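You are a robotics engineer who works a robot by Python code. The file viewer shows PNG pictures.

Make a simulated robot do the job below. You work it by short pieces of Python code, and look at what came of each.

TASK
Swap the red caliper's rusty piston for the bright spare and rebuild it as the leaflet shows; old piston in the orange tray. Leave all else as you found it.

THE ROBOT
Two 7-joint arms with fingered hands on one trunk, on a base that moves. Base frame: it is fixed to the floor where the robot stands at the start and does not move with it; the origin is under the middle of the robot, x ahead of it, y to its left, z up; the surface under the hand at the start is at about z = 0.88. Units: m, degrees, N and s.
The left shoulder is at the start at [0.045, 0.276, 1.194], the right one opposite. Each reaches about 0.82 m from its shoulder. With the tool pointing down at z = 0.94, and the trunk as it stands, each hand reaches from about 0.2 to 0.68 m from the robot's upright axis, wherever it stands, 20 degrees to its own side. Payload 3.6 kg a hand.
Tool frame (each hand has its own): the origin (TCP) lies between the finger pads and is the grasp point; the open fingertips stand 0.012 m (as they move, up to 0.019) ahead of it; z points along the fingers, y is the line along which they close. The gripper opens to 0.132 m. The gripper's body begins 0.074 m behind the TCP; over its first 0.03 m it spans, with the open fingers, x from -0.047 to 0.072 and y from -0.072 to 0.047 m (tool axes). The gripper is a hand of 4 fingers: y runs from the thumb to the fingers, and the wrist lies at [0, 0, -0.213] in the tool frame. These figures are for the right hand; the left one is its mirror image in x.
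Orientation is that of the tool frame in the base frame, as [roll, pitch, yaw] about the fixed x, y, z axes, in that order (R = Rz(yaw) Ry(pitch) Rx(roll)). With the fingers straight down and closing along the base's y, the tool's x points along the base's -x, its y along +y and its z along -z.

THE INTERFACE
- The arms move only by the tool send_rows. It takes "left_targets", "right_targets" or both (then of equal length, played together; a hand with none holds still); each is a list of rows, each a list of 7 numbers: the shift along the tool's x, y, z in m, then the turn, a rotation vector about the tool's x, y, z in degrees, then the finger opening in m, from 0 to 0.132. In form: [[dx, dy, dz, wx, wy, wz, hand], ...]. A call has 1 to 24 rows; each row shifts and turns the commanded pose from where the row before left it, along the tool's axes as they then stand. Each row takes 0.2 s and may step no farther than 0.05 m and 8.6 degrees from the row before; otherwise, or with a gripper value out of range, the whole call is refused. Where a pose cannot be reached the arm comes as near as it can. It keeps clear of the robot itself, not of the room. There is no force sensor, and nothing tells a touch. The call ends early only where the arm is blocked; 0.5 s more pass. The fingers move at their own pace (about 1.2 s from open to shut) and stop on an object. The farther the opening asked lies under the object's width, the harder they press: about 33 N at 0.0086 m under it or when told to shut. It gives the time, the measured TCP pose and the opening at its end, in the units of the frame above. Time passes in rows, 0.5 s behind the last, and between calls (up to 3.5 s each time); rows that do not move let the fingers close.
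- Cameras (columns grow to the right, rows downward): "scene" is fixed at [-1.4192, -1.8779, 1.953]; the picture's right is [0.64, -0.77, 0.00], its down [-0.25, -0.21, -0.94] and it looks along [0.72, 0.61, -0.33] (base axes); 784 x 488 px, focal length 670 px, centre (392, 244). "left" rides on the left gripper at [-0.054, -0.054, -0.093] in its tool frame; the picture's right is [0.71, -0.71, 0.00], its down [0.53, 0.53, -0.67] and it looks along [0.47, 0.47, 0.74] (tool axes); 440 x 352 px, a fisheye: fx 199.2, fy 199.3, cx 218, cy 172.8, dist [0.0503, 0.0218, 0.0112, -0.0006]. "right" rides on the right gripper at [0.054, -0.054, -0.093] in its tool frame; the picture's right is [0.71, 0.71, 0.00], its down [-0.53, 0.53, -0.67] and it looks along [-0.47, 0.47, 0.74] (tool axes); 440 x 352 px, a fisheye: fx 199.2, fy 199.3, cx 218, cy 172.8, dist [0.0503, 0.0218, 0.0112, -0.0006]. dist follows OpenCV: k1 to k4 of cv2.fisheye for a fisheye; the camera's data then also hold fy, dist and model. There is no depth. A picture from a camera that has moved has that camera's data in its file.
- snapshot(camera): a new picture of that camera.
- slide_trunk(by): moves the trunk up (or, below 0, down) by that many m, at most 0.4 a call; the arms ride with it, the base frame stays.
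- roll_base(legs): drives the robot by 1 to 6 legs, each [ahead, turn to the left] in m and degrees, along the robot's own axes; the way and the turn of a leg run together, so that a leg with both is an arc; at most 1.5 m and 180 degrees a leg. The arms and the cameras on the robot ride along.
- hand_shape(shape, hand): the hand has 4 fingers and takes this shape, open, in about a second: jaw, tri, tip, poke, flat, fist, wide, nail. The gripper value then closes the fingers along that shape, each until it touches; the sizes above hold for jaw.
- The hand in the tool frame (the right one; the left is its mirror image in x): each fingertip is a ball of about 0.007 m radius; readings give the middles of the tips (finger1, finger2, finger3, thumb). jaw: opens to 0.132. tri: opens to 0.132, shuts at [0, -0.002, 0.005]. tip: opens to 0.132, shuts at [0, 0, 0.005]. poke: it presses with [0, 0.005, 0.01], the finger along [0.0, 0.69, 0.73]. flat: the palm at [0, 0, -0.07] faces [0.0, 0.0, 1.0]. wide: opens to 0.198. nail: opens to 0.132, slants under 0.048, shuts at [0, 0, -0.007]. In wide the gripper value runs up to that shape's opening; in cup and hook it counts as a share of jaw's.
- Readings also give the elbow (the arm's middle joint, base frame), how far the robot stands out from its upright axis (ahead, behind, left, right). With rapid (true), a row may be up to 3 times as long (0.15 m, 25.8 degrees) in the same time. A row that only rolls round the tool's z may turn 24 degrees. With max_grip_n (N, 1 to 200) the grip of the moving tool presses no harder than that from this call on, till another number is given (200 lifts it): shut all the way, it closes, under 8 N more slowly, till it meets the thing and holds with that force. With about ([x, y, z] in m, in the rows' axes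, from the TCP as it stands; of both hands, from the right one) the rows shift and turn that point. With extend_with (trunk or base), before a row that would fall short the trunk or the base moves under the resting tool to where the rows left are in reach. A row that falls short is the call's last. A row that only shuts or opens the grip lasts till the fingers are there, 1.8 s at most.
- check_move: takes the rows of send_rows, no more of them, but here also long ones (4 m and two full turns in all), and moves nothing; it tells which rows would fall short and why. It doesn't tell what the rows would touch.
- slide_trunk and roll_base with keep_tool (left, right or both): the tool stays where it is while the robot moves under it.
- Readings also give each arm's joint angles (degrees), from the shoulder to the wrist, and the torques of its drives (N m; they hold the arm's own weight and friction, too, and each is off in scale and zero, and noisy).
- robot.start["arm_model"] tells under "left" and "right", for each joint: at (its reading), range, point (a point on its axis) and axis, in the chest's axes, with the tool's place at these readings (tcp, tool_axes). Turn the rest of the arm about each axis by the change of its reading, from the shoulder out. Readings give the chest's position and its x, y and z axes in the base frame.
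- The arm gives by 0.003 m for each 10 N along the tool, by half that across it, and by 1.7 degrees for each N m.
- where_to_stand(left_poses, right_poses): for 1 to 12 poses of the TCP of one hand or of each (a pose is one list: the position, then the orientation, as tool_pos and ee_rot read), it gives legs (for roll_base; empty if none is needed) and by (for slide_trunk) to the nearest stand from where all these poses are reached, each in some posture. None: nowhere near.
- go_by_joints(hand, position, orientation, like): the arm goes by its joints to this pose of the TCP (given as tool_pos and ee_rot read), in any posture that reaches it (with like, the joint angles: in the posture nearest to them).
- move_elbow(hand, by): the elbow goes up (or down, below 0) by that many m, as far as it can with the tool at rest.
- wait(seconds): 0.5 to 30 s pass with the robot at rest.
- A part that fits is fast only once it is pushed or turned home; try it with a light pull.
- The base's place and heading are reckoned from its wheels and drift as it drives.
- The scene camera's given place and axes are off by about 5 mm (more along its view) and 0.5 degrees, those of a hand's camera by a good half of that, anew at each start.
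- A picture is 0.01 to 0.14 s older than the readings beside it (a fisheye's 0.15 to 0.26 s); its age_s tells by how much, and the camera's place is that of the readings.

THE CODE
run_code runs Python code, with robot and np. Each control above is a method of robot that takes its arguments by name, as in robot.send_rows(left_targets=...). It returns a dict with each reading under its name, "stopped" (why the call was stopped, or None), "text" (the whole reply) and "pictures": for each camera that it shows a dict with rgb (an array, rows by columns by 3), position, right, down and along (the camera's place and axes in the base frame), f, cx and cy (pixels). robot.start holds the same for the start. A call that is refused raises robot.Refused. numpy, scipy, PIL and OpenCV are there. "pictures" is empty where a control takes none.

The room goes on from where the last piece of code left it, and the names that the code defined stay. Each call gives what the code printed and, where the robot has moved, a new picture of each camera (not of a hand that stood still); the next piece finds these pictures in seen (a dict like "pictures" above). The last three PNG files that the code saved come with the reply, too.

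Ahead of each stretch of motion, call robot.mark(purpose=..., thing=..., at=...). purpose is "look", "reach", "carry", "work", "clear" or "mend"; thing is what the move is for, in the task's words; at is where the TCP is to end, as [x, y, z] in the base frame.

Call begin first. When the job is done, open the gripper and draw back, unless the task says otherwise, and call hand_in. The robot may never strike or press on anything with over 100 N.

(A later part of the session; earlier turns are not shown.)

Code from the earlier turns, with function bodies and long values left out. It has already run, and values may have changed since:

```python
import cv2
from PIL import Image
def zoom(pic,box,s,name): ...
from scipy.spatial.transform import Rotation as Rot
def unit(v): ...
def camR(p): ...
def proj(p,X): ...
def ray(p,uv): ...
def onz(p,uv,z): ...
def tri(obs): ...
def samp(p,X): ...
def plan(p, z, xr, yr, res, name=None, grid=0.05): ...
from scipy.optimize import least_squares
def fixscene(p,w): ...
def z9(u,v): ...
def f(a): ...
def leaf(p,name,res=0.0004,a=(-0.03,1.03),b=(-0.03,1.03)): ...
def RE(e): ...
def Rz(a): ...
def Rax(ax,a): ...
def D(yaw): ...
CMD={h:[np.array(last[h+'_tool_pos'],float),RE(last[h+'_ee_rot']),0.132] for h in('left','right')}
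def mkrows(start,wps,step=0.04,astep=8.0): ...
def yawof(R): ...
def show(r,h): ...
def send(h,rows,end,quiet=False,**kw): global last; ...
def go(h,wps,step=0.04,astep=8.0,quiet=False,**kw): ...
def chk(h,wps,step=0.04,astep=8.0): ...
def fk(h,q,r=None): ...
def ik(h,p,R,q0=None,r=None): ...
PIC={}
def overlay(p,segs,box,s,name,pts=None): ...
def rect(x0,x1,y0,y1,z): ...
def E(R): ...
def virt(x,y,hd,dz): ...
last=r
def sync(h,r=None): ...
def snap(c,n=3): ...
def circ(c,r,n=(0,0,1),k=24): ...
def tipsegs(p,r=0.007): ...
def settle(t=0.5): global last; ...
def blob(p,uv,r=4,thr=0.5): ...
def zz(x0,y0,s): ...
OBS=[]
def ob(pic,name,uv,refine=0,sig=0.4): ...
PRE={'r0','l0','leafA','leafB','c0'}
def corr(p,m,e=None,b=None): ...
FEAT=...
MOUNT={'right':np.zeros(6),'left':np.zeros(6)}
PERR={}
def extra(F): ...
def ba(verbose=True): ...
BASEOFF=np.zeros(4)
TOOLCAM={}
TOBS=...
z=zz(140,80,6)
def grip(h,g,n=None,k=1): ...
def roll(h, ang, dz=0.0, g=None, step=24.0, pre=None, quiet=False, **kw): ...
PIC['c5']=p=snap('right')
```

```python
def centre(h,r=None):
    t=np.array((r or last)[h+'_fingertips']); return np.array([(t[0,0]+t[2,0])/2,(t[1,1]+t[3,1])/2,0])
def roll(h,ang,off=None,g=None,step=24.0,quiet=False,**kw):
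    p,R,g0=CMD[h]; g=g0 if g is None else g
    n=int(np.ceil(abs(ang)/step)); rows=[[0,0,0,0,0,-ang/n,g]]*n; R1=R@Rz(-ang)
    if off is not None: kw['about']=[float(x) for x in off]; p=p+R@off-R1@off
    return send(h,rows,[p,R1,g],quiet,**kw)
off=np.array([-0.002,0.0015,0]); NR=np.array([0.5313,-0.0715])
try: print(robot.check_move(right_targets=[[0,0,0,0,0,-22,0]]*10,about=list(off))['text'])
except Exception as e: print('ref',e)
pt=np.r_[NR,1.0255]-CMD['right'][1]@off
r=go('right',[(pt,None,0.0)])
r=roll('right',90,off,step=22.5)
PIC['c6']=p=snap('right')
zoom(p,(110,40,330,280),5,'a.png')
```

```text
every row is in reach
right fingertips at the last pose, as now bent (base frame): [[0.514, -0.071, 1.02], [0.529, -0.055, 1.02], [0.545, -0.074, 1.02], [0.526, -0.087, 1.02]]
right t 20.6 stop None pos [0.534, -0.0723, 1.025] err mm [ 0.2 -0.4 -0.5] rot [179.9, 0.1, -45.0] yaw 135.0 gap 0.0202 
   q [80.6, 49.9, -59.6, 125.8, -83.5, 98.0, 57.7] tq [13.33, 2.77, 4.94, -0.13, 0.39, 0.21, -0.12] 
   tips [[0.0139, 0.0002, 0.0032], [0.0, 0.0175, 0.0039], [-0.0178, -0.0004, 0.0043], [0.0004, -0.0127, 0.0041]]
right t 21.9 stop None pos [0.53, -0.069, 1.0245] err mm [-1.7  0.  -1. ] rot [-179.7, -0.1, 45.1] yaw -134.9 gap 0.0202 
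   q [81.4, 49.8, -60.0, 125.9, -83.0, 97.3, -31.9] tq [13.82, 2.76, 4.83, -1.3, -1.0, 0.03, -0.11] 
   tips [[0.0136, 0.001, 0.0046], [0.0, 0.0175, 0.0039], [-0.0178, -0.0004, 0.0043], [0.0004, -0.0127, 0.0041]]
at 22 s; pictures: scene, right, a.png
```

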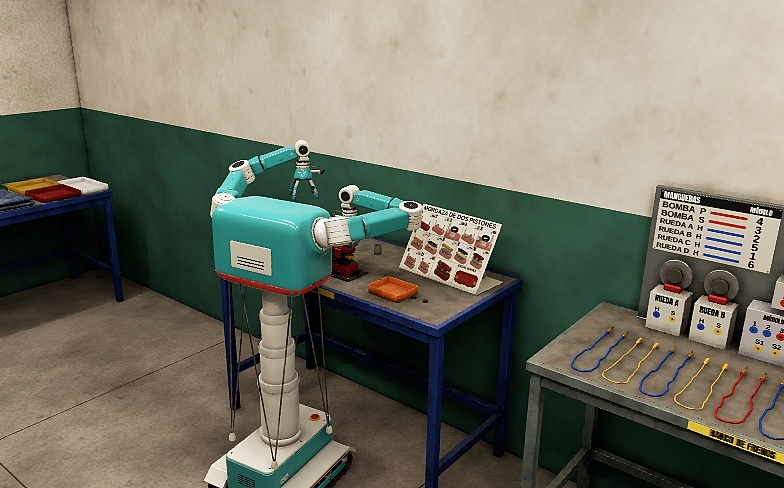

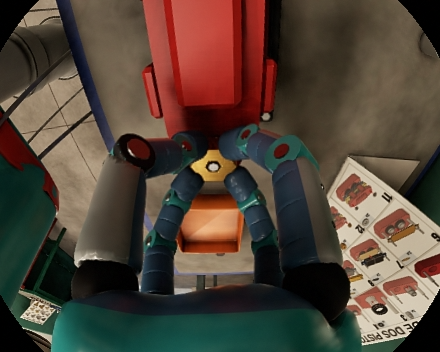

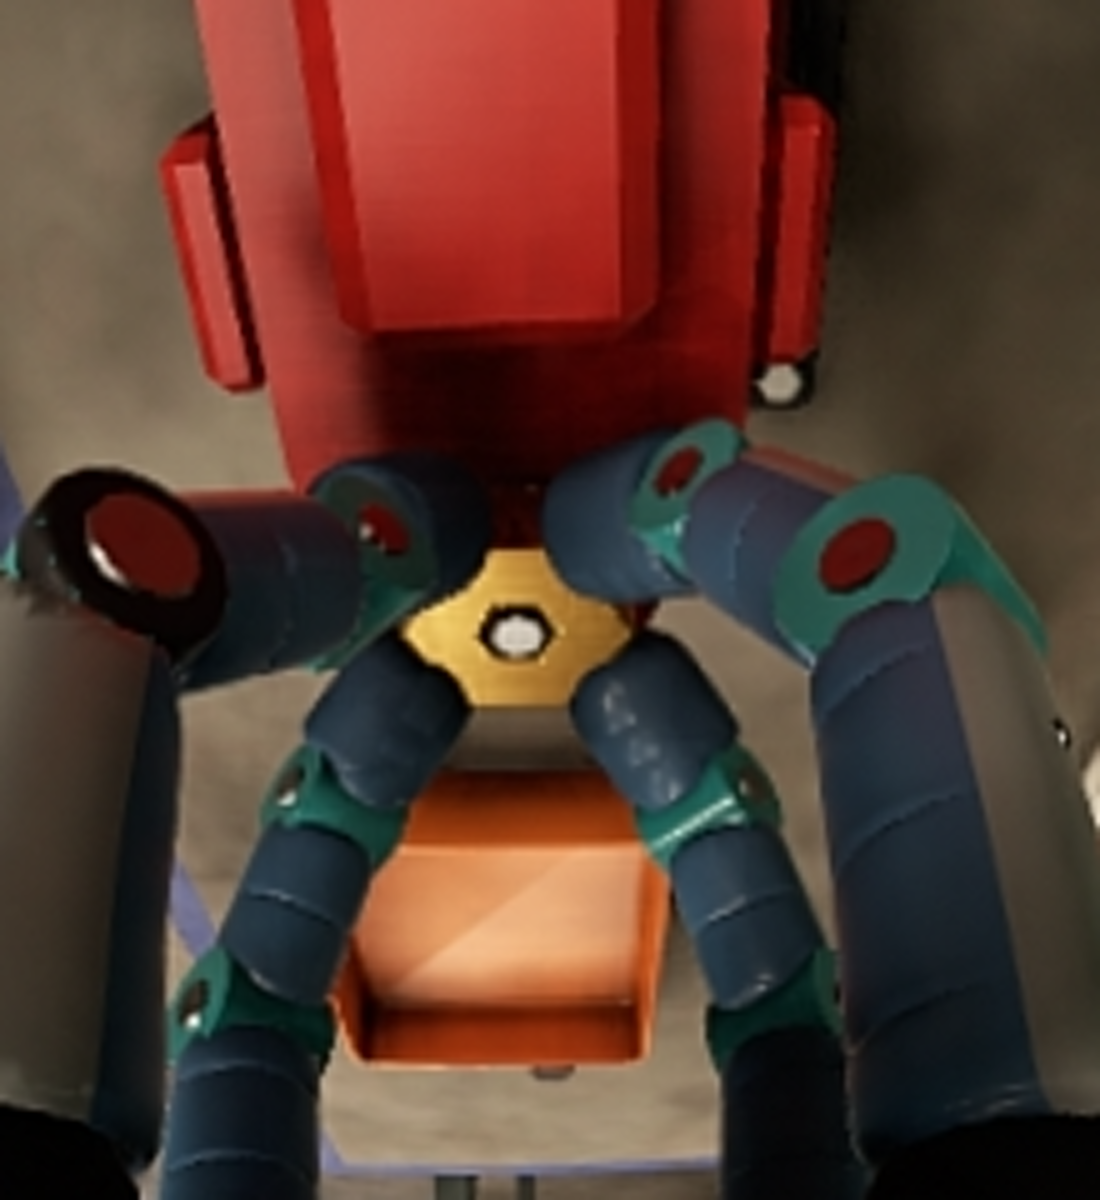

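```python
r=roll('right',90,off,step=22.5)
PIC['c7']=p=snap('right')
zoom(p,(110,40,330,280),5,'a.png')
r=roll('right',42,off,step=21)
PIC['c8']=p=snap('right')
print(last['text'])
zoom(p,(110,40,330,280),5,'b.png')
```

```text
right t 23.2 stop None pos [0.5295, -0.0719, 1.0257] err mm [ 0.7 -0.8  0.2] rot [-179.9, 0.3, 135.0] yaw -45.0 gap 0.0202 
   q [80.5, 49.5, -60.3, 126.6, -84.0, 97.6, -121.3] tq [13.52, 2.29, 4.44, -0.24, -0.07, -0.46, -0.15] 
   tips [[0.0136, 0.001, 0.0046], [0.0, 0.0175, 0.0039], [-0.0178, -0.0004, 0.0043], [0.0004, -0.0127, 0.0041]]
right t 24.1 stop None pos [0.529, -0.0735, 1.0244] err mm [-0.2 -0.6 -1.1] rot [179.9, 0.0, 177.0] yaw -3.0 gap 0.0202 
   q [78.9, 49.3, -58.3, 126.8, -84.5, 99.1, -163.3] tq [13.68, 2.4, 4.26, -0.32, -0.42, -0.48, -0.13] 
   tips [[0.0143, 0.0006, 0.0036], [0.0, 0.0175, 0.0039], [-0.0178, -0.0004, 0.0043], [0.0004, -0.0127, 0.0041]]
t: 24.1
left_tool_pos: [0.6486, 0.327, 1.1431]
left_ee_rot: [180.0, -0.2, -169.7]
left_finger_gap: 0.1316
left_shape: jaw
left_fingertips: [[-0.0735, -0.0009, 0.004], [0.0003, 0.0723, 0.0047], [0.073, -0.0001, 0.0049], [0.0004, -0.0734, 0.004]]
left_joint angles: [93.4, 51.0, -60.4, 77.1, -82.2, 108.2, -41.9]
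left_joint torques: [13.31, 2.72, 4.28, -2.47, -0.19, 0.3, -0.06]
left_elbow: [0.4146, 0.4724, 1.264]
right_tool_pos: [0.529, -0.0735, 1.0244]
right_ee_rot: [179.9, 0.0, 177.0]
right_finger_gap: 0.0202
right_shape: jaw
right_fingertips: [[0.0143, 0.0006, 0.0036], [0.0, 0.0175, 0.0039], [-0.0178, -0.0004, 0.0043], [0.0004, -0.0127, 0.0041]]
right_joint angles: [78.9, 49.3, -58.3, 126.8, -84.5, 99.1, -163.3]
right_joint torques: [13.68, 2.4, 4.26, -0.32, -0.42, -0.48, -0.13]
right_elbow: [0.5651, -0.3537, 1.1928]
right joints allow a turn about the tool's z of: [340.0, -10.0]
trunk travel left (down, up): [-0.452, 0.224]
robot x, y, heading: [0.1769, 0.0046, 10.2]
stands out: [0.603, 0.26, 0.484, 0.493]
chest position: [0.1813, 0.0079, 1.175]
chest axes: [[0.9836, 0.1789, -0.0212], [-0.1789, 0.9839, 0.0003], [0.0209, 0.0034, 0.9998]]
at 24 s; pictures: scene, right, a.png, b.png
```

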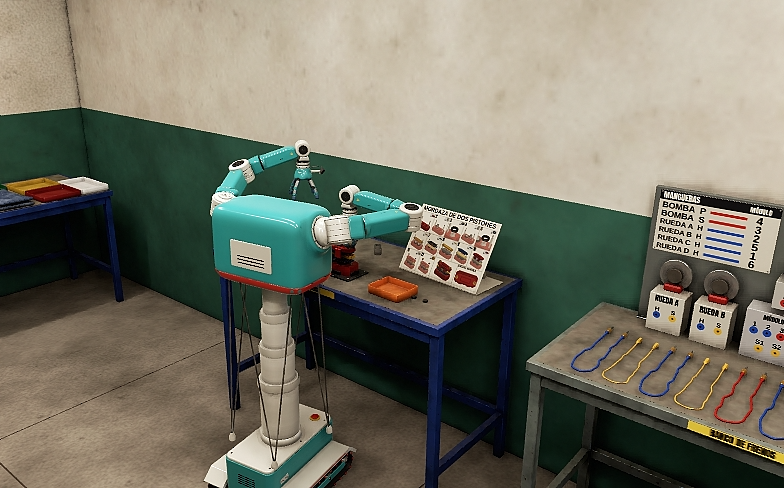

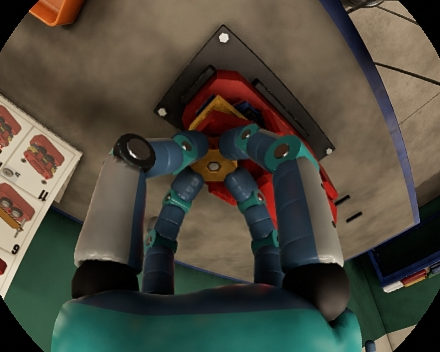

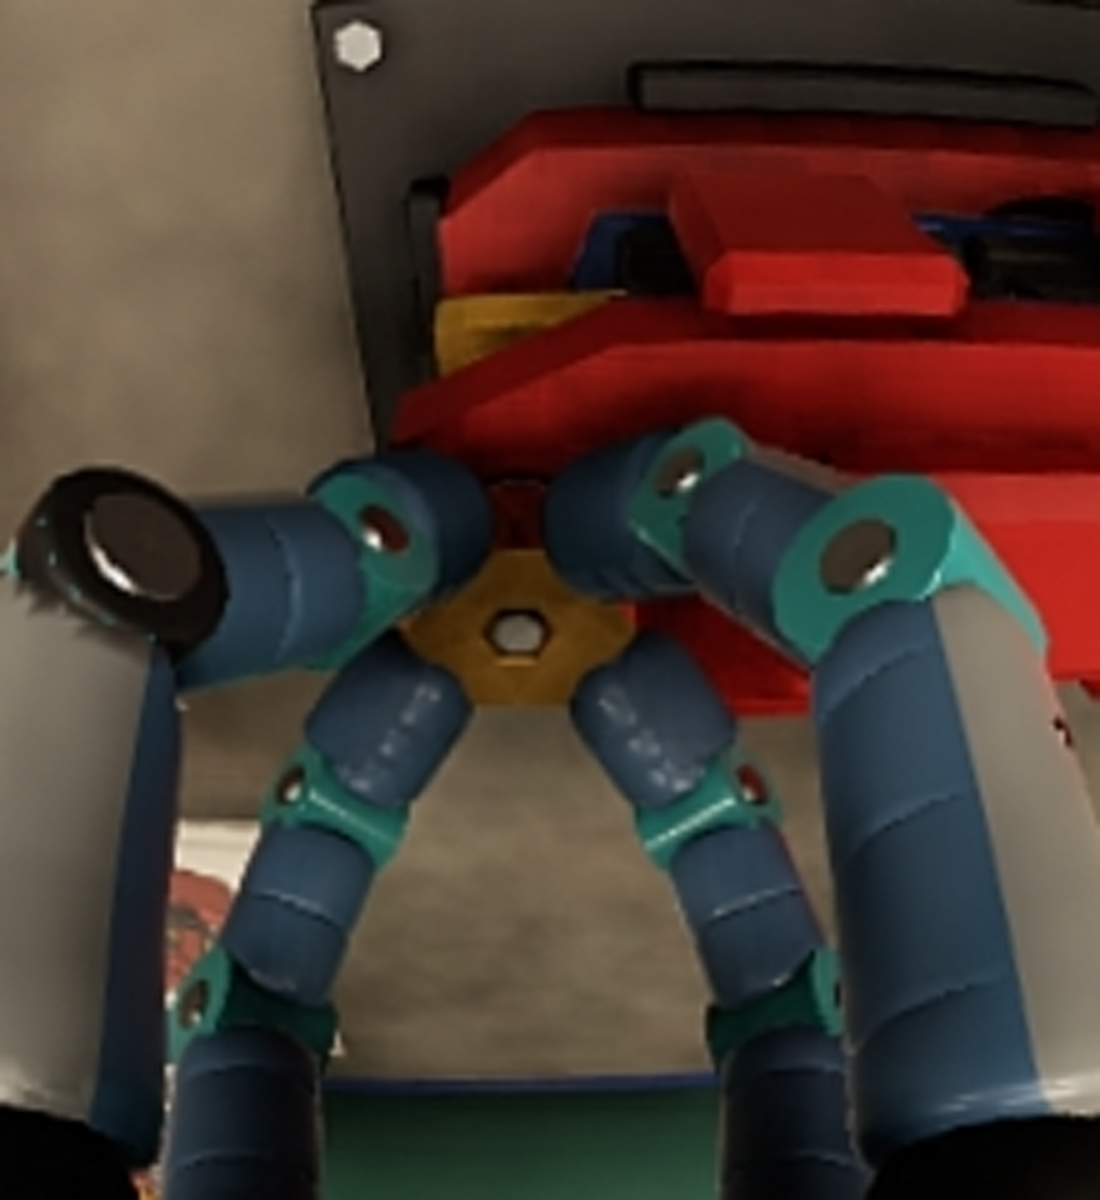

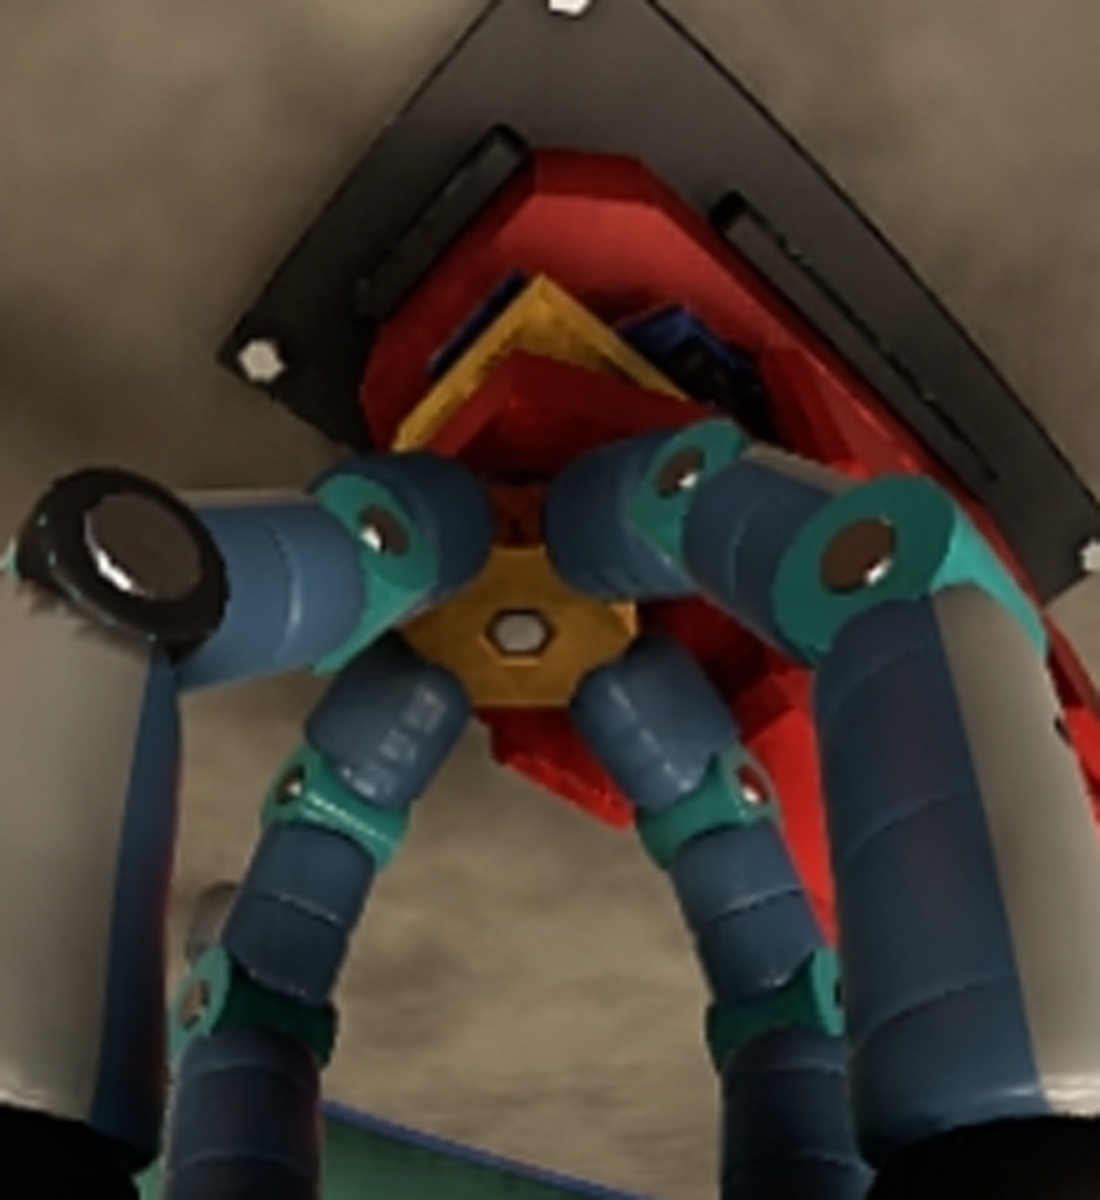

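```python
def up(h,dz,n=1,**kw): return go(h,[(CMD[h][0]+[0,0,dz],None,None,n)],**kw)
r=up('right',0.003,2)
PIC['c9']=p=snap('right')
a=cv2.resize(PIC['c8']['rgb'][120:200,170:260],None,fx=7,fy=7,interpolation=cv2.INTER_CUBIC); b=cv2.resize(p['rgb'][120:200,170:260],None,fx=7,fy=7,interpolation=cv2.INTER_CUBIC)
Image.fromarray(np.hstack([a,b])).save('a.png')
```

```text
right t 24.6 stop None pos [0.5291, -0.0735, 1.0247] err mm [-0.1 -0.6 -3.8] rot [-180.0, -0.1, 177.0] yaw -3.0 gap 0.0202 
   q [78.9, 49.3, -58.3, 126.8, -84.3, 99.1, -163.4] tq [15.35, 2.48, 5.67, -0.98, -0.25, -0.25, -0.06] 
   tips [[0.0143, 0.0006, 0.0036], [0.0, 0.0175, 0.0039], [-0.0178, -0.0004, 0.0043], [0.0004, -0.0127, 0.0041]]
at 25 s; pictures: scene, a.png
```

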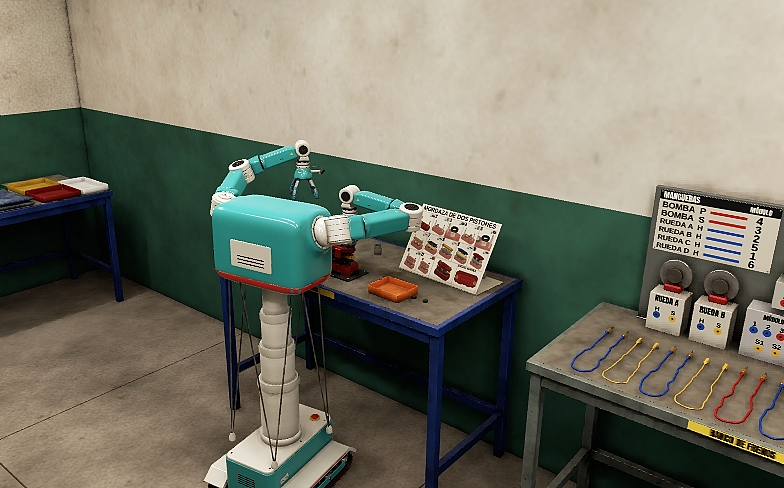

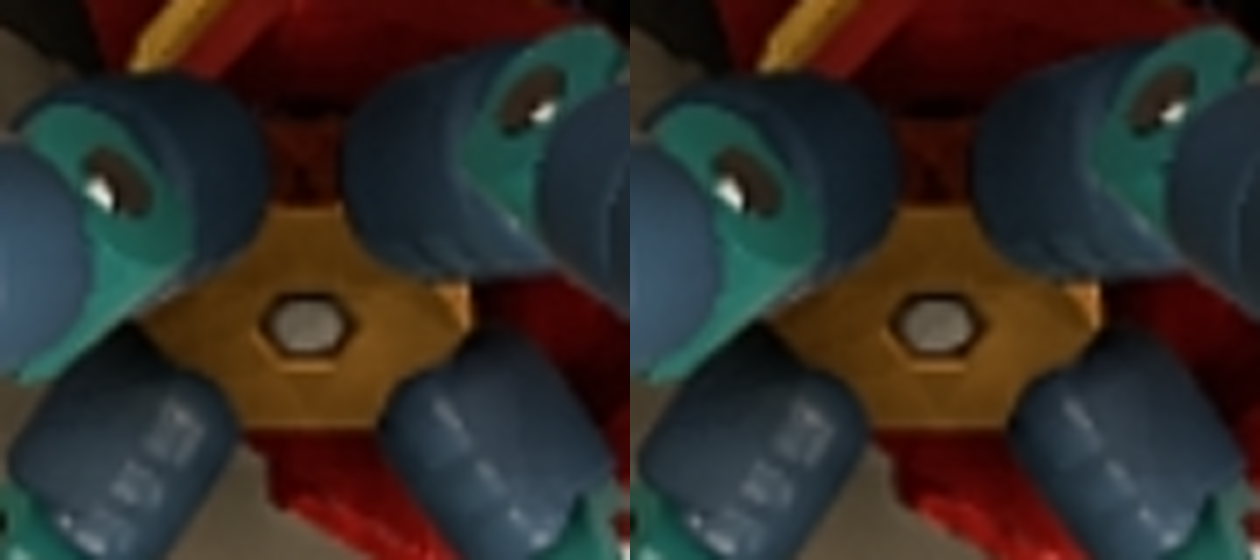

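```python
z=zz(110,40,5)
ob('c5','bBR',(241,34),5); ob('c5','bBL',(62,71),4); ob('c5','nL',(36,180),0,1.0); ob('c5','sR',z(517,634))
ob('c6','bBR',z(782,384),4,0.7); ob('c6','sR',z(516,633))
ob('c7','bFR',z(358,44),5); ob('c7','sR',z(517,633))
ob('c8','bFR',(224,37),5); ob('c8','bBR',z(260,360),5); ob('c8','bFL',(329,151),4); ob('c8','sR',z(518,631))
ob('c3','sR',zz(140,80,6)(434,510)); ob('c2','sR',zz(120,50,5)(472,426)); ob('c1','sR',zz(50,30,4)(679,458))
FEAT['sR']=np.array([0.531,-0.072,1.023])
# boss top corners (right end)
FEAT['bossF']=np.array([0.519,-0.035,1.02]); FEAT['bossB']=np.array([0.543,-0.035,1.02])
ob('c6','bossF',z(372,329),0,0.7); ob('c6','bossB',z(620,319),0,0.7)
ob('c3','bossB',zz(140,80,6)(345,727),0,0.7); ob('c3','bossF',zz(140,80,6)(540,727),0,0.7)
ob('c2','bossB',zz(120,50,5)(406,602),0,0.7); ob('c2','bossF',zz(120,50,5)(548,602),0,0.7)
ba()
def cp(k): return corr(PIC[k],MOUNT[PIC[k]['hand']],PERR.get(k),BASEOFF if k in PRE else None)
zoom(PIC['c5'],(10,20,260,210),5,'a.png'); zoom(PIC['c7'],(150,20,420,230),5,'b.png')
```

```text
right [ 2.6 -0.3  3.6] [ 0.37 -0.27 -0.38] sd [0.4 1.1 1.2] [0.15 0.14 0.13]
left [2.8 3.6 0.3] [ 0.5  -0.18 -0.1 ] sd [1.6 1.4 1.6] [0.19 0.2  0.2 ]
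base [ 0.0019 -0.001   0.0112 -0.0003] cost 200.1 n 49
bBL [0.584  0.1079 0.8942] [0.8 1.1 1.9]
bBR [ 0.5913 -0.1033  0.8934] [0.5 0.5 1.9]
bFL [0.4745 0.1065 0.8941] [0.8 1.1 1.9]
bFR [ 0.4808 -0.1049  0.894 ] [0.5 0.5 1.9]
bossB [ 0.5418 -0.0341  1.0208] [0.4 0.5 1.6]
bossF [ 0.5173 -0.0346  1.0213] [0.4 0.5 1.6]
nL [0.5275 0.0743 1.0244] [0.6 1.2 1.5]
nR [ 0.5301 -0.0733  1.0244] [0.3 0.6 1.6]
sR [ 0.5304 -0.0718  1.0236] [0.3 0.3 1.5]
spare [0.8069 0.0134 0.9322] [3.7 3.1 3.6]
big res [('c1', 'bFL', array([ 1.4, -0.4])), ('c2', 'nL', array([ 0.9, -0.5])), ('c5', 'bBR', array([1. , 2.4])), ('c5', 'bBL', array([-0.5, -2.5])), ('c5', 'nL', array([-4.3, -1.9])), ('c8', 'bFL', array([ 0.9, -1. ]))]
at 25 s; pictures: a.png, b.png
```

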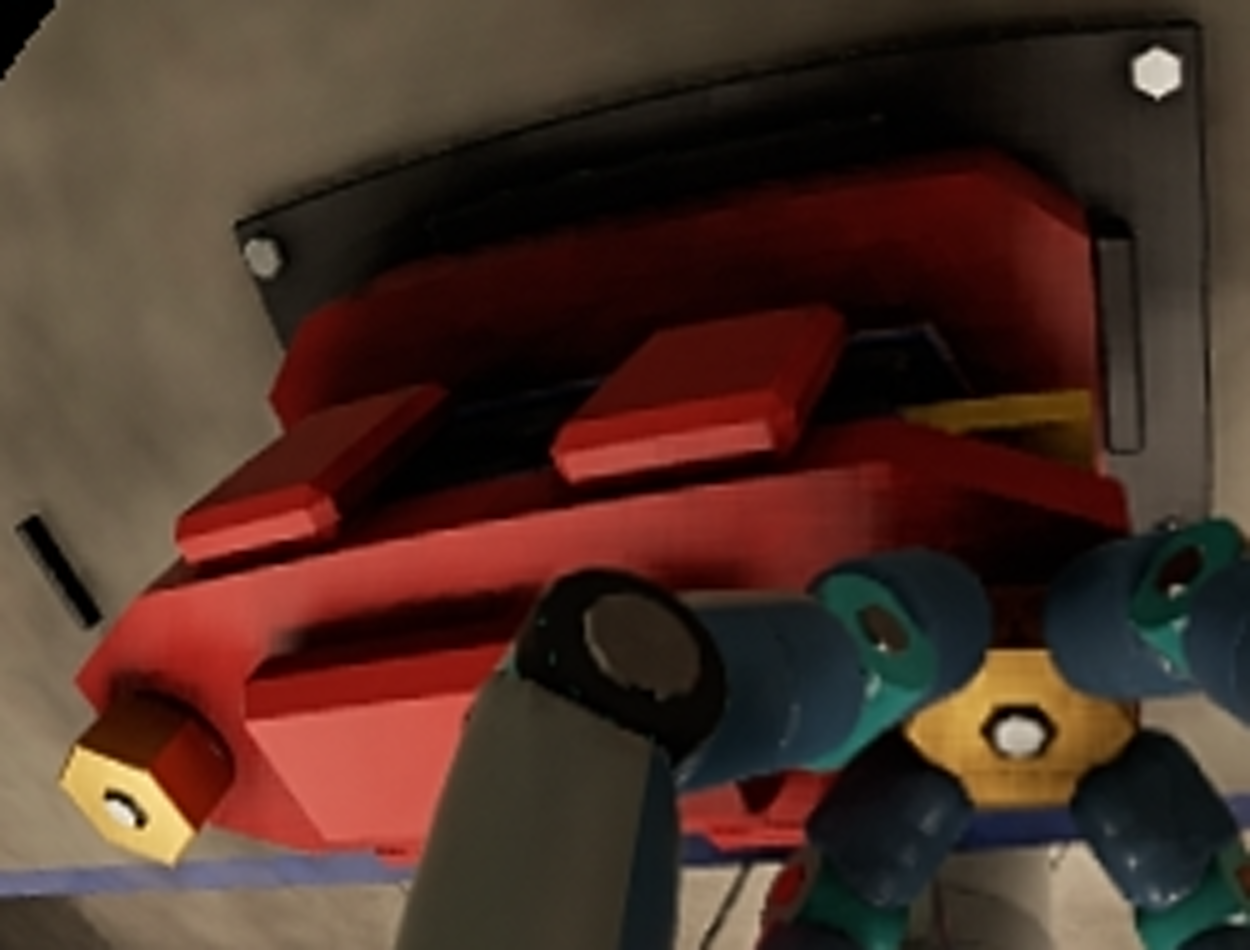

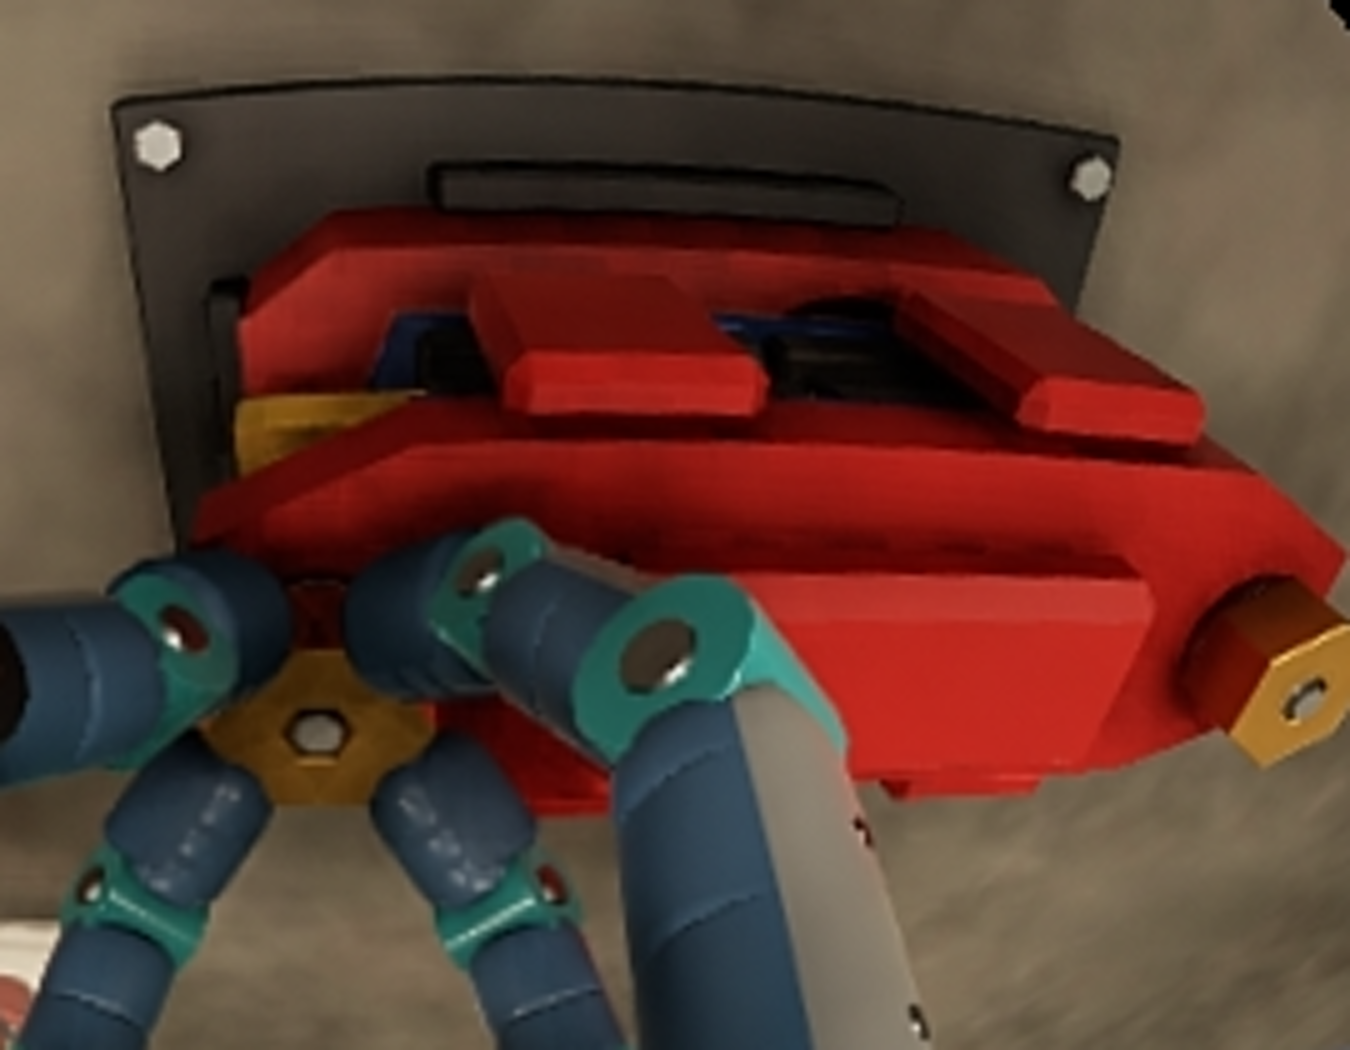

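```python
def corr(p,m,e=None,b=None):
    q=dict(p); C=camR(p); pos=p['position']+C.T@m[:3]; C=Rot.from_rotvec(m[3:]).as_matrix()@C
    if e is not None:
        Re=Rot.from_rotvec(e[3:]).as_matrix(); c=p.get('tp',pos); pos=c+Re@(pos-c)+e[:3]; C=C@Re.T
    if b is not None: Rb=Rz(np.degrees(b[2])); pos=Rb@(pos-[0.5,0,0])+[0.5+b[0],b[1],b[3]]; C=C@Rb.T
    q['position']=pos; q['right'],q['down'],q['along']=C; return q
PSIG={k:[0.0008]*3+[0.0025,0.0025,0.06] for k in('c5','c6','c7','c8')}
PSIG['c0']=[0.002]*3+[0.005,0.005,0.02]; PSIG['leafB']=[0.002]*3+[0.005]*3
def ba(verbose=True):
    pics=sorted({o[0] for o in OBS}); fs=sorted({o[1] for o in OBS})
    x0=np.r_[MOUNT['right'],MOUNT['left'],BASEOFF,np.concatenate([PERR.get(k,np.zeros(6)) for k in pics]),np.concatenate([FEAT[f] for f in fs])]
    def un(x):
        M={'right':x[:6],'left':x[6:12]}; Ee={k:x[16+6*i:22+6*i] for i,k in enumerate(pics)}; o=16+6*len(pics)
        return M,x[12:16],Ee,{f:x[o+3*i:o+3+3*i] for i,f in enumerate(fs)}
    def res(x):
        M,b,Ee,F=un(x); Q={k:corr(PIC[k],M[PIC[k]['hand']],Ee[k],b if k in PRE else None) for k in pics}
        r=[(proj(Q[k],F[f])-uv)/s for k,f,uv,s in OBS]
        r+=[M[h]/([0.002]*3+[0.004]*3) for h in M]+[b/[0.005,0.005,0.01,0.001]]+[Ee[k]/PSIG.get(k,[0.0006]*3+[0.0025]*3) for k in pics]+[np.array(extra(F))]
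        r+=[(proj(corr(TOOLCAM[h],M[h]),X)-uv)/np.array(s) for h,X,uv,s in TOBS]
        return np.concatenate(r)
    s=least_squares(res,x0,x_scale=0.001); M,b,Ee,F=un(s.x); sd=np.sqrt(np.diag(np.linalg.inv(s.jac.T@s.jac))); Ms,bs,_,Fs=un(sd)
    MOUNT.update(M); PERR.update(Ee); FEAT.update(F); BASEOFF[:]=b
    if verbose:
        for h in M: print(h,(M[h][:3]*1000).round(1),np.degrees(M[h][3:]).round(2),'sd',(Ms[h][:3]*1000).round(1),np.degrees(Ms[h][3:]).round(2))
        print('base',b.round(4),'cost',round(s.cost,1),'n',len(OBS))
        for f in fs: print(f,F[f].round(4),(Fs[f]*1000).round(1))
        print('big res',[(o[0],o[1],(s.fun[2*i:2*i+2]*o[3]).round(1)) for i,o in enumerate(OBS) if np.abs(s.fun[2*i:2*i+2]).max()>2])
OBS[:]=[o for o in OBS if (o[0],o[1])!=('c5','nL')]
ob('c5','nL',zz(10,20,5)(125,808),0,0.6)
z=zz(150,20,5); ob('c7','bFL',z(1090,177),4); ob('c7','nL',z(1305,697),0,0.7)
ba(); print({k:np.degrees(PERR[k][5]).round(1) for k in PERR})
```

```text
right [2.4 0.6 4.8] [ 0.16 -0.28 -0.22] sd [0.4 1.1 1.2] [0.14 0.14 0.15]
left [ 0.5  2.8 -0.2] [ 0.06 -0.03 -0.14] sd [1.7 1.5 1.6] [0.19 0.2  0.2 ]
base [ 0.0008 -0.0008  0.0042  0.    ] cost 26.3 n 51
bBL [0.5899 0.1072 0.8939] [0.9 1.1 1.9]
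bBR [ 0.5912 -0.1042  0.8938] [0.5 0.5 1.9]
bFL [0.4795 0.107  0.8939] [0.9 1.1 1.9]
bFR [ 0.4808 -0.1044  0.8939] [0.5 0.5 1.9]
bossB [ 0.5429 -0.0351  1.0216] [0.5 0.6 1.6]
bossF [ 0.5186 -0.0349  1.0215] [0.5 0.6 1.6]
nL [0.53   0.0755 1.0234] [0.7 1.2 1.5]
nR [ 0.5308 -0.0724  1.0234] [0.3 0.6 1.6]
sR [ 0.5309 -0.072   1.0243] [0.3 0.4 1.5]
spare [0.8076 0.0122 0.9314] [5.9 4.  5. ]
big res []
{'c0': np.float64(-0.8), 'c1': np.float64(0.1), 'c2': np.float64(-0.1), 'l0': np.float64(-0.0), 'l1': np.float64(-0.0), 'leafB': np.float64(-0.0), 'r0': np.float64(0.0), 'c3': np.float64(-0.0), 'c5': np.float64(-4.7), 'c6': np.float64(-2.5), 'c7': np.float64(-2.7), 'c8': np.float64(-0.4)}
at 25 s; pictures: none, as the robot has not moved
```

```python
NR=np.array([0.531,-0.0716])
robot.mark(purpose='work',thing='right nut',at=[0.531,-0.072,1.024])
r=go('right',[(CMD['right'][0]+[0,0,-0.004],None,0.0)],quiet=True)
r=grip('right',0.034)
r=go('right',[(np.r_[NR,1.0245],D(357),None)],quiet=True)
r=roll('right',-330)
PIC['d0']=p=snap('right')
zoom(p,(140,80,290,230),6,'a.png')
```

```text
right t 26.4 stop None pos [0.5301, -0.0731, 1.0238] err mm [ 0.9 -0.2 -0.7] rot [179.9, 0.0, 177.0] yaw -3.0 gap 0.0358 
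   q [78.8, 49.2, -58.4, 126.7, -84.6, 98.9, -163.3] tq [11.5, 2.37, 4.0, 0.11, 0.04, 0.02, -0.05] 
   tips [[0.0236, 0.0002, 0.0057], [-0.0004, 0.0234, 0.0047], [-0.0243, -0.0005, 0.0043], [0.0003, -0.0247, 0.0056]]
right t 30.3 stop None pos [0.531, -0.0714, 1.0241] err mm [ 0.   0.2 -0.4] rot [179.9, 0.0, -153.1] yaw 26.9 gap 0.0358 
   q [90.3, 53.8, -72.0, 126.6, -80.3, 87.0, 164.8] tq [12.49, 1.8, 3.83, -0.57, -0.06, 0.01, -0.05] 
   tips [[0.0236, 0.0002, 0.0057], [0.0, 0.0247, 0.0052], [-0.0231, 0.0005, 0.0043], [0.0003, -0.0247, 0.0056]]
at 30 s; pictures: scene, right, a.png
```

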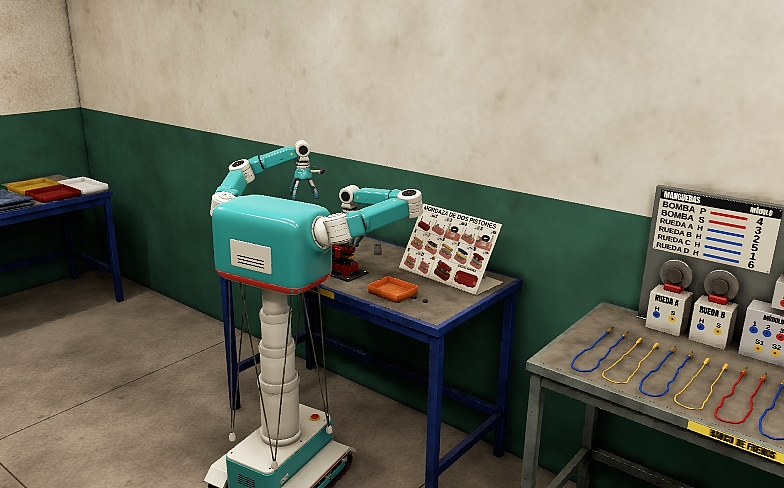

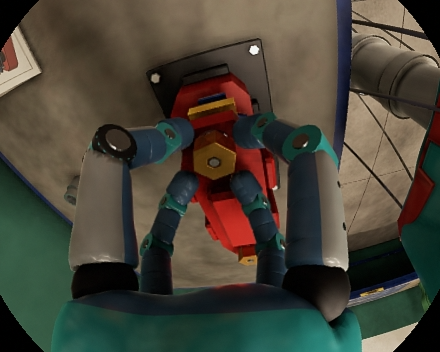

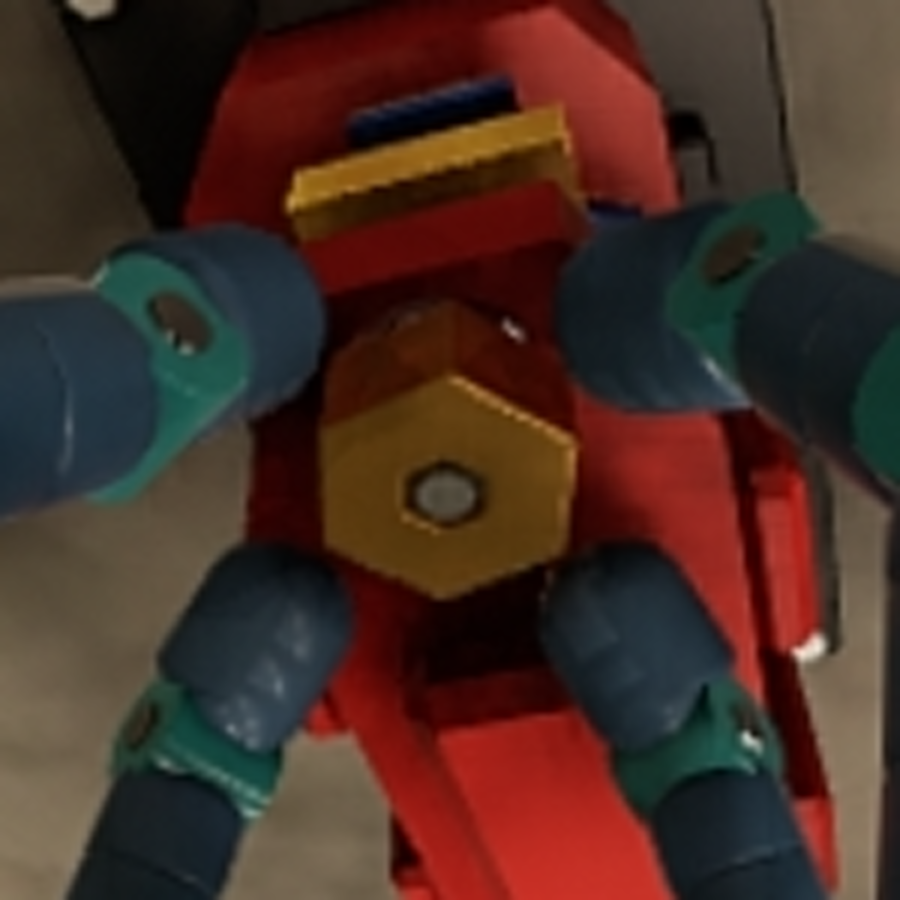

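```python
r=grip('right',0.0,25)
off=centre('right'); print(off)
z0=last['right_tool_pos'][2]
r=up('right',0.002,quiet=True)
tot=312
for i in range(3):
    r=roll('right',110,off,quiet=True); tot+=110
    print(tot,r['right_tool_pos'],round((r['right_tool_pos'][2]-CMD['right'][0][2])*1000,1),r['right_joint torques'],r['right_finger_gap'],r['right_joint angles'][6])
    if r['stopped'] or r['right_tool_pos'][2]-CMD['right'][0][2]>-0.0007: break
PIC['d1']=p=snap('right')
zoom(p,(140,80,290,230),6,'a.png')
```

```text
right t 31.7 stop None pos [0.5308, -0.0711, 1.0235] err mm [-0.2  0.5 -1. ] rot [179.8, 0.0, -152.8] yaw 27.2 gap 0.0236 
   q [90.2, 53.8, -72.0, 126.6, -80.4, 87.0, 164.5] tq [13.58, 3.08, 4.95, -0.76, -0.02, 0.37, -0.04] 
   tips [[0.0165, 0.0001, 0.0042], [0.0003, 0.0151, 0.0045], [-0.0163, 0.0003, 0.004], [0.0008, -0.0159, 0.0048]]
[ 0.0001 -0.0004  0.    ]
422 [0.5308, -0.0731, 1.0236] -2.9 [14.42, 3.88, 5.95, -1.12, -0.21, 0.52, -0.15] 0.0237 55.4
532 [0.5315, -0.0735, 1.0248] -1.7 [13.77, 3.07, 5.93, -0.4, -0.69, -0.31, -0.15] 0.0237 -54.0
642 [0.5329, -0.0697, 1.0247] -1.8 [13.7, 3.77, 4.94, -0.32, -0.09, 0.37, -0.17] 0.0237 -163.7
at 36 s; pictures: scene, right, a.png
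```

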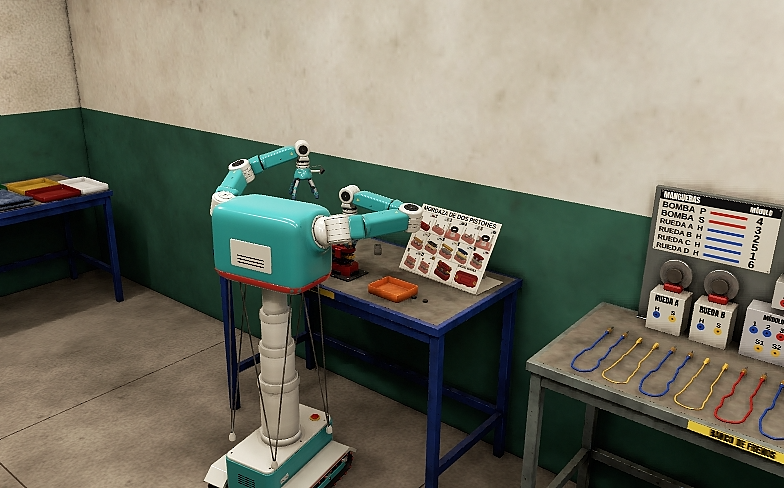

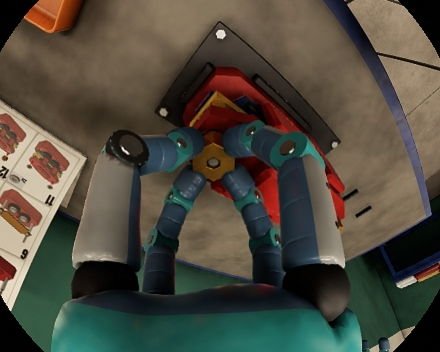

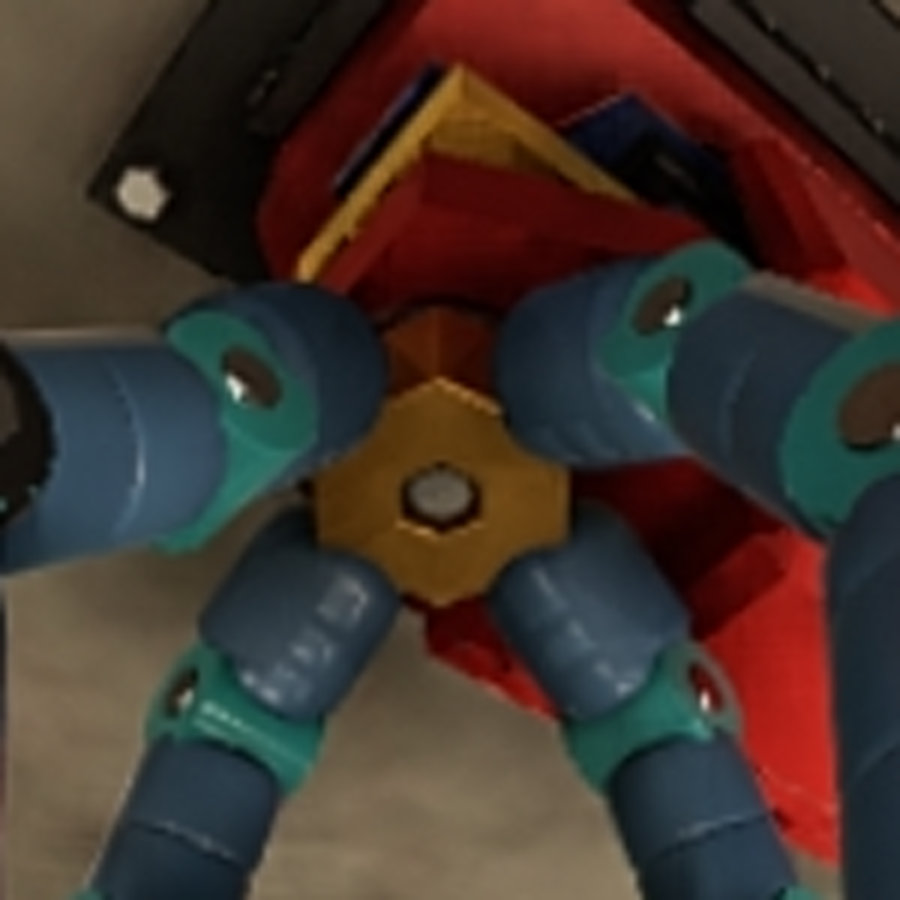

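```python
r=up('right',0.002,2)
PIC['d2']=p=snap('right')
def side(ks,box,s,name):
    x0,y0,x1,y1=box
    Image.fromarray(np.hstack([cv2.resize((PIC[k] if isinstance(k,str) else k)['rgb'][y0:y1,x0:x1],None,fx=s,fy=s,interpolation=cv2.INTER_CUBIC) for k in ks])).save(name)
side(['c4','c8','d0','d2'],(190,135,240,190),7,'a.png')
```

```text
right t 36.8 stop None pos [0.5329, -0.0697, 1.0248] err mm [ 1.7  1.9 -3.7] rot [179.9, -0.2, 176.8] yaw -3.2 gap 0.0236 
   q [78.1, 48.6, -57.8, 126.1, -84.9, 99.7, -163.5] tq [14.38, 3.66, 5.58, -0.42, -0.3, 0.61, 0.03] 
   tips [[0.0165, 0.0001, 0.0042], [0.0003, 0.0151, 0.0045], [-0.0163, 0.0003, 0.004], [0.0008, -0.0159, 0.0048]]
at 37 s; pictures: scene, a.png
```

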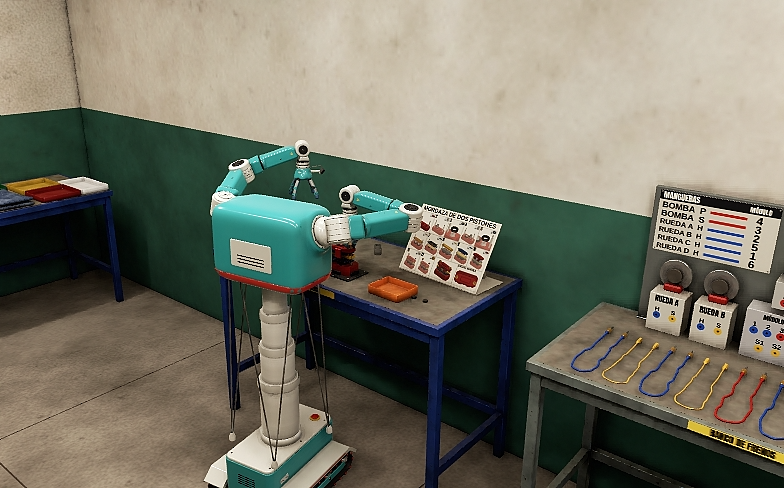

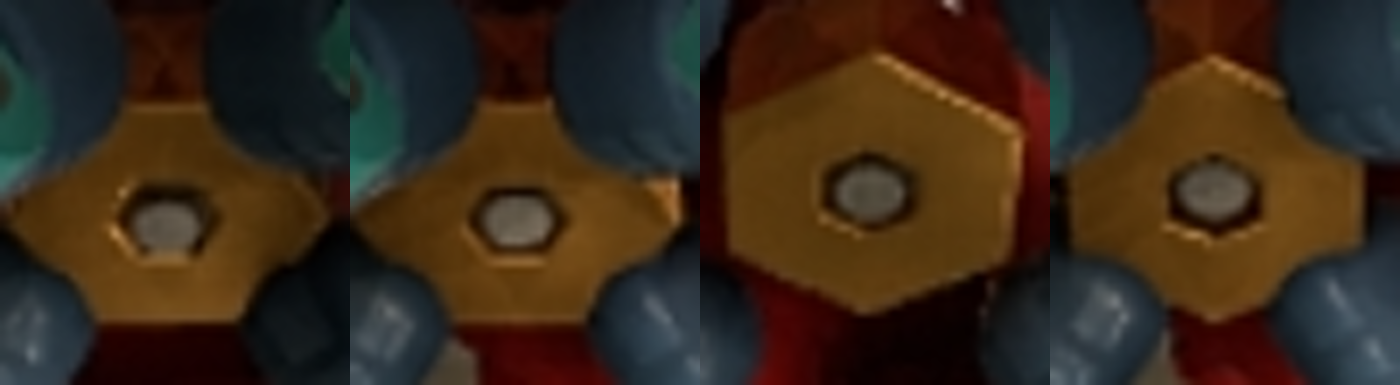

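```python
def stroke_off(h,N,zt,y0,y1,segs=2,bias=0.003):
    global tot
    # let go, wind back from yaw y1 to y0, grip, unscrew to y1
    go(h,[(np.r_[N,zt],None,0.034)],quiet=True); grip(h,0.034,quiet_=True) if False else send(h,[[0,0,0,0,0,0,0.034]],[CMD[h][0],CMD[h][1],0.034],True)
    roll(h,y0-y1,quiet=True)
    send(h,[[0,0,0,0,0,0,0.0]],[CMD[h][0],CMD[h][1],0.0],True,max_grip_n=25)
    off=centre(h); print('off',off.round(4),'pos',last[h+'_tool_pos'],'gap',last[h+'_finger_gap'])
    up(h,bias,quiet=True)
    for i in range(segs):
        r=roll(h,(y1-y0)/segs,off,quiet=True); tot+=(y1-y0)/segs
        e=(r[h+'_tool_pos'][2]-CMD[h][0][2])*1000
        print(tot,r[h+'_tool_pos'],round(e,1),r[h+'_joint torques'],r[h+'_finger_gap'],r[h+'_joint angles'][6])
        if r['stopped'] or e>-0.9: return True
    return False
free=stroke_off('right',np.array([0.5312,-0.0714]),1.0255,27,357)
PIC['d3']=p=snap('right')
side(['d2','d3'],(170,115,260,200),7,'a.png')
```

```text
off [ 0.0007 -0.0004  0.    ] pos [0.5315, -0.072, 1.0239] gap 0.022
807.0 [0.5302, -0.0721, 1.0244] -4.1 [15.01, 3.37, 6.29, -0.7, -0.43, 0.33, -0.11] 0.0213 0.8
972.0 [0.5316, -0.072, 1.0262] -2.3 [14.83, 3.06, 5.8, -0.47, -0.27, 0.76, -0.13] 0.0216 -163.9
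at 47 s; pictures: scene, a.png
```

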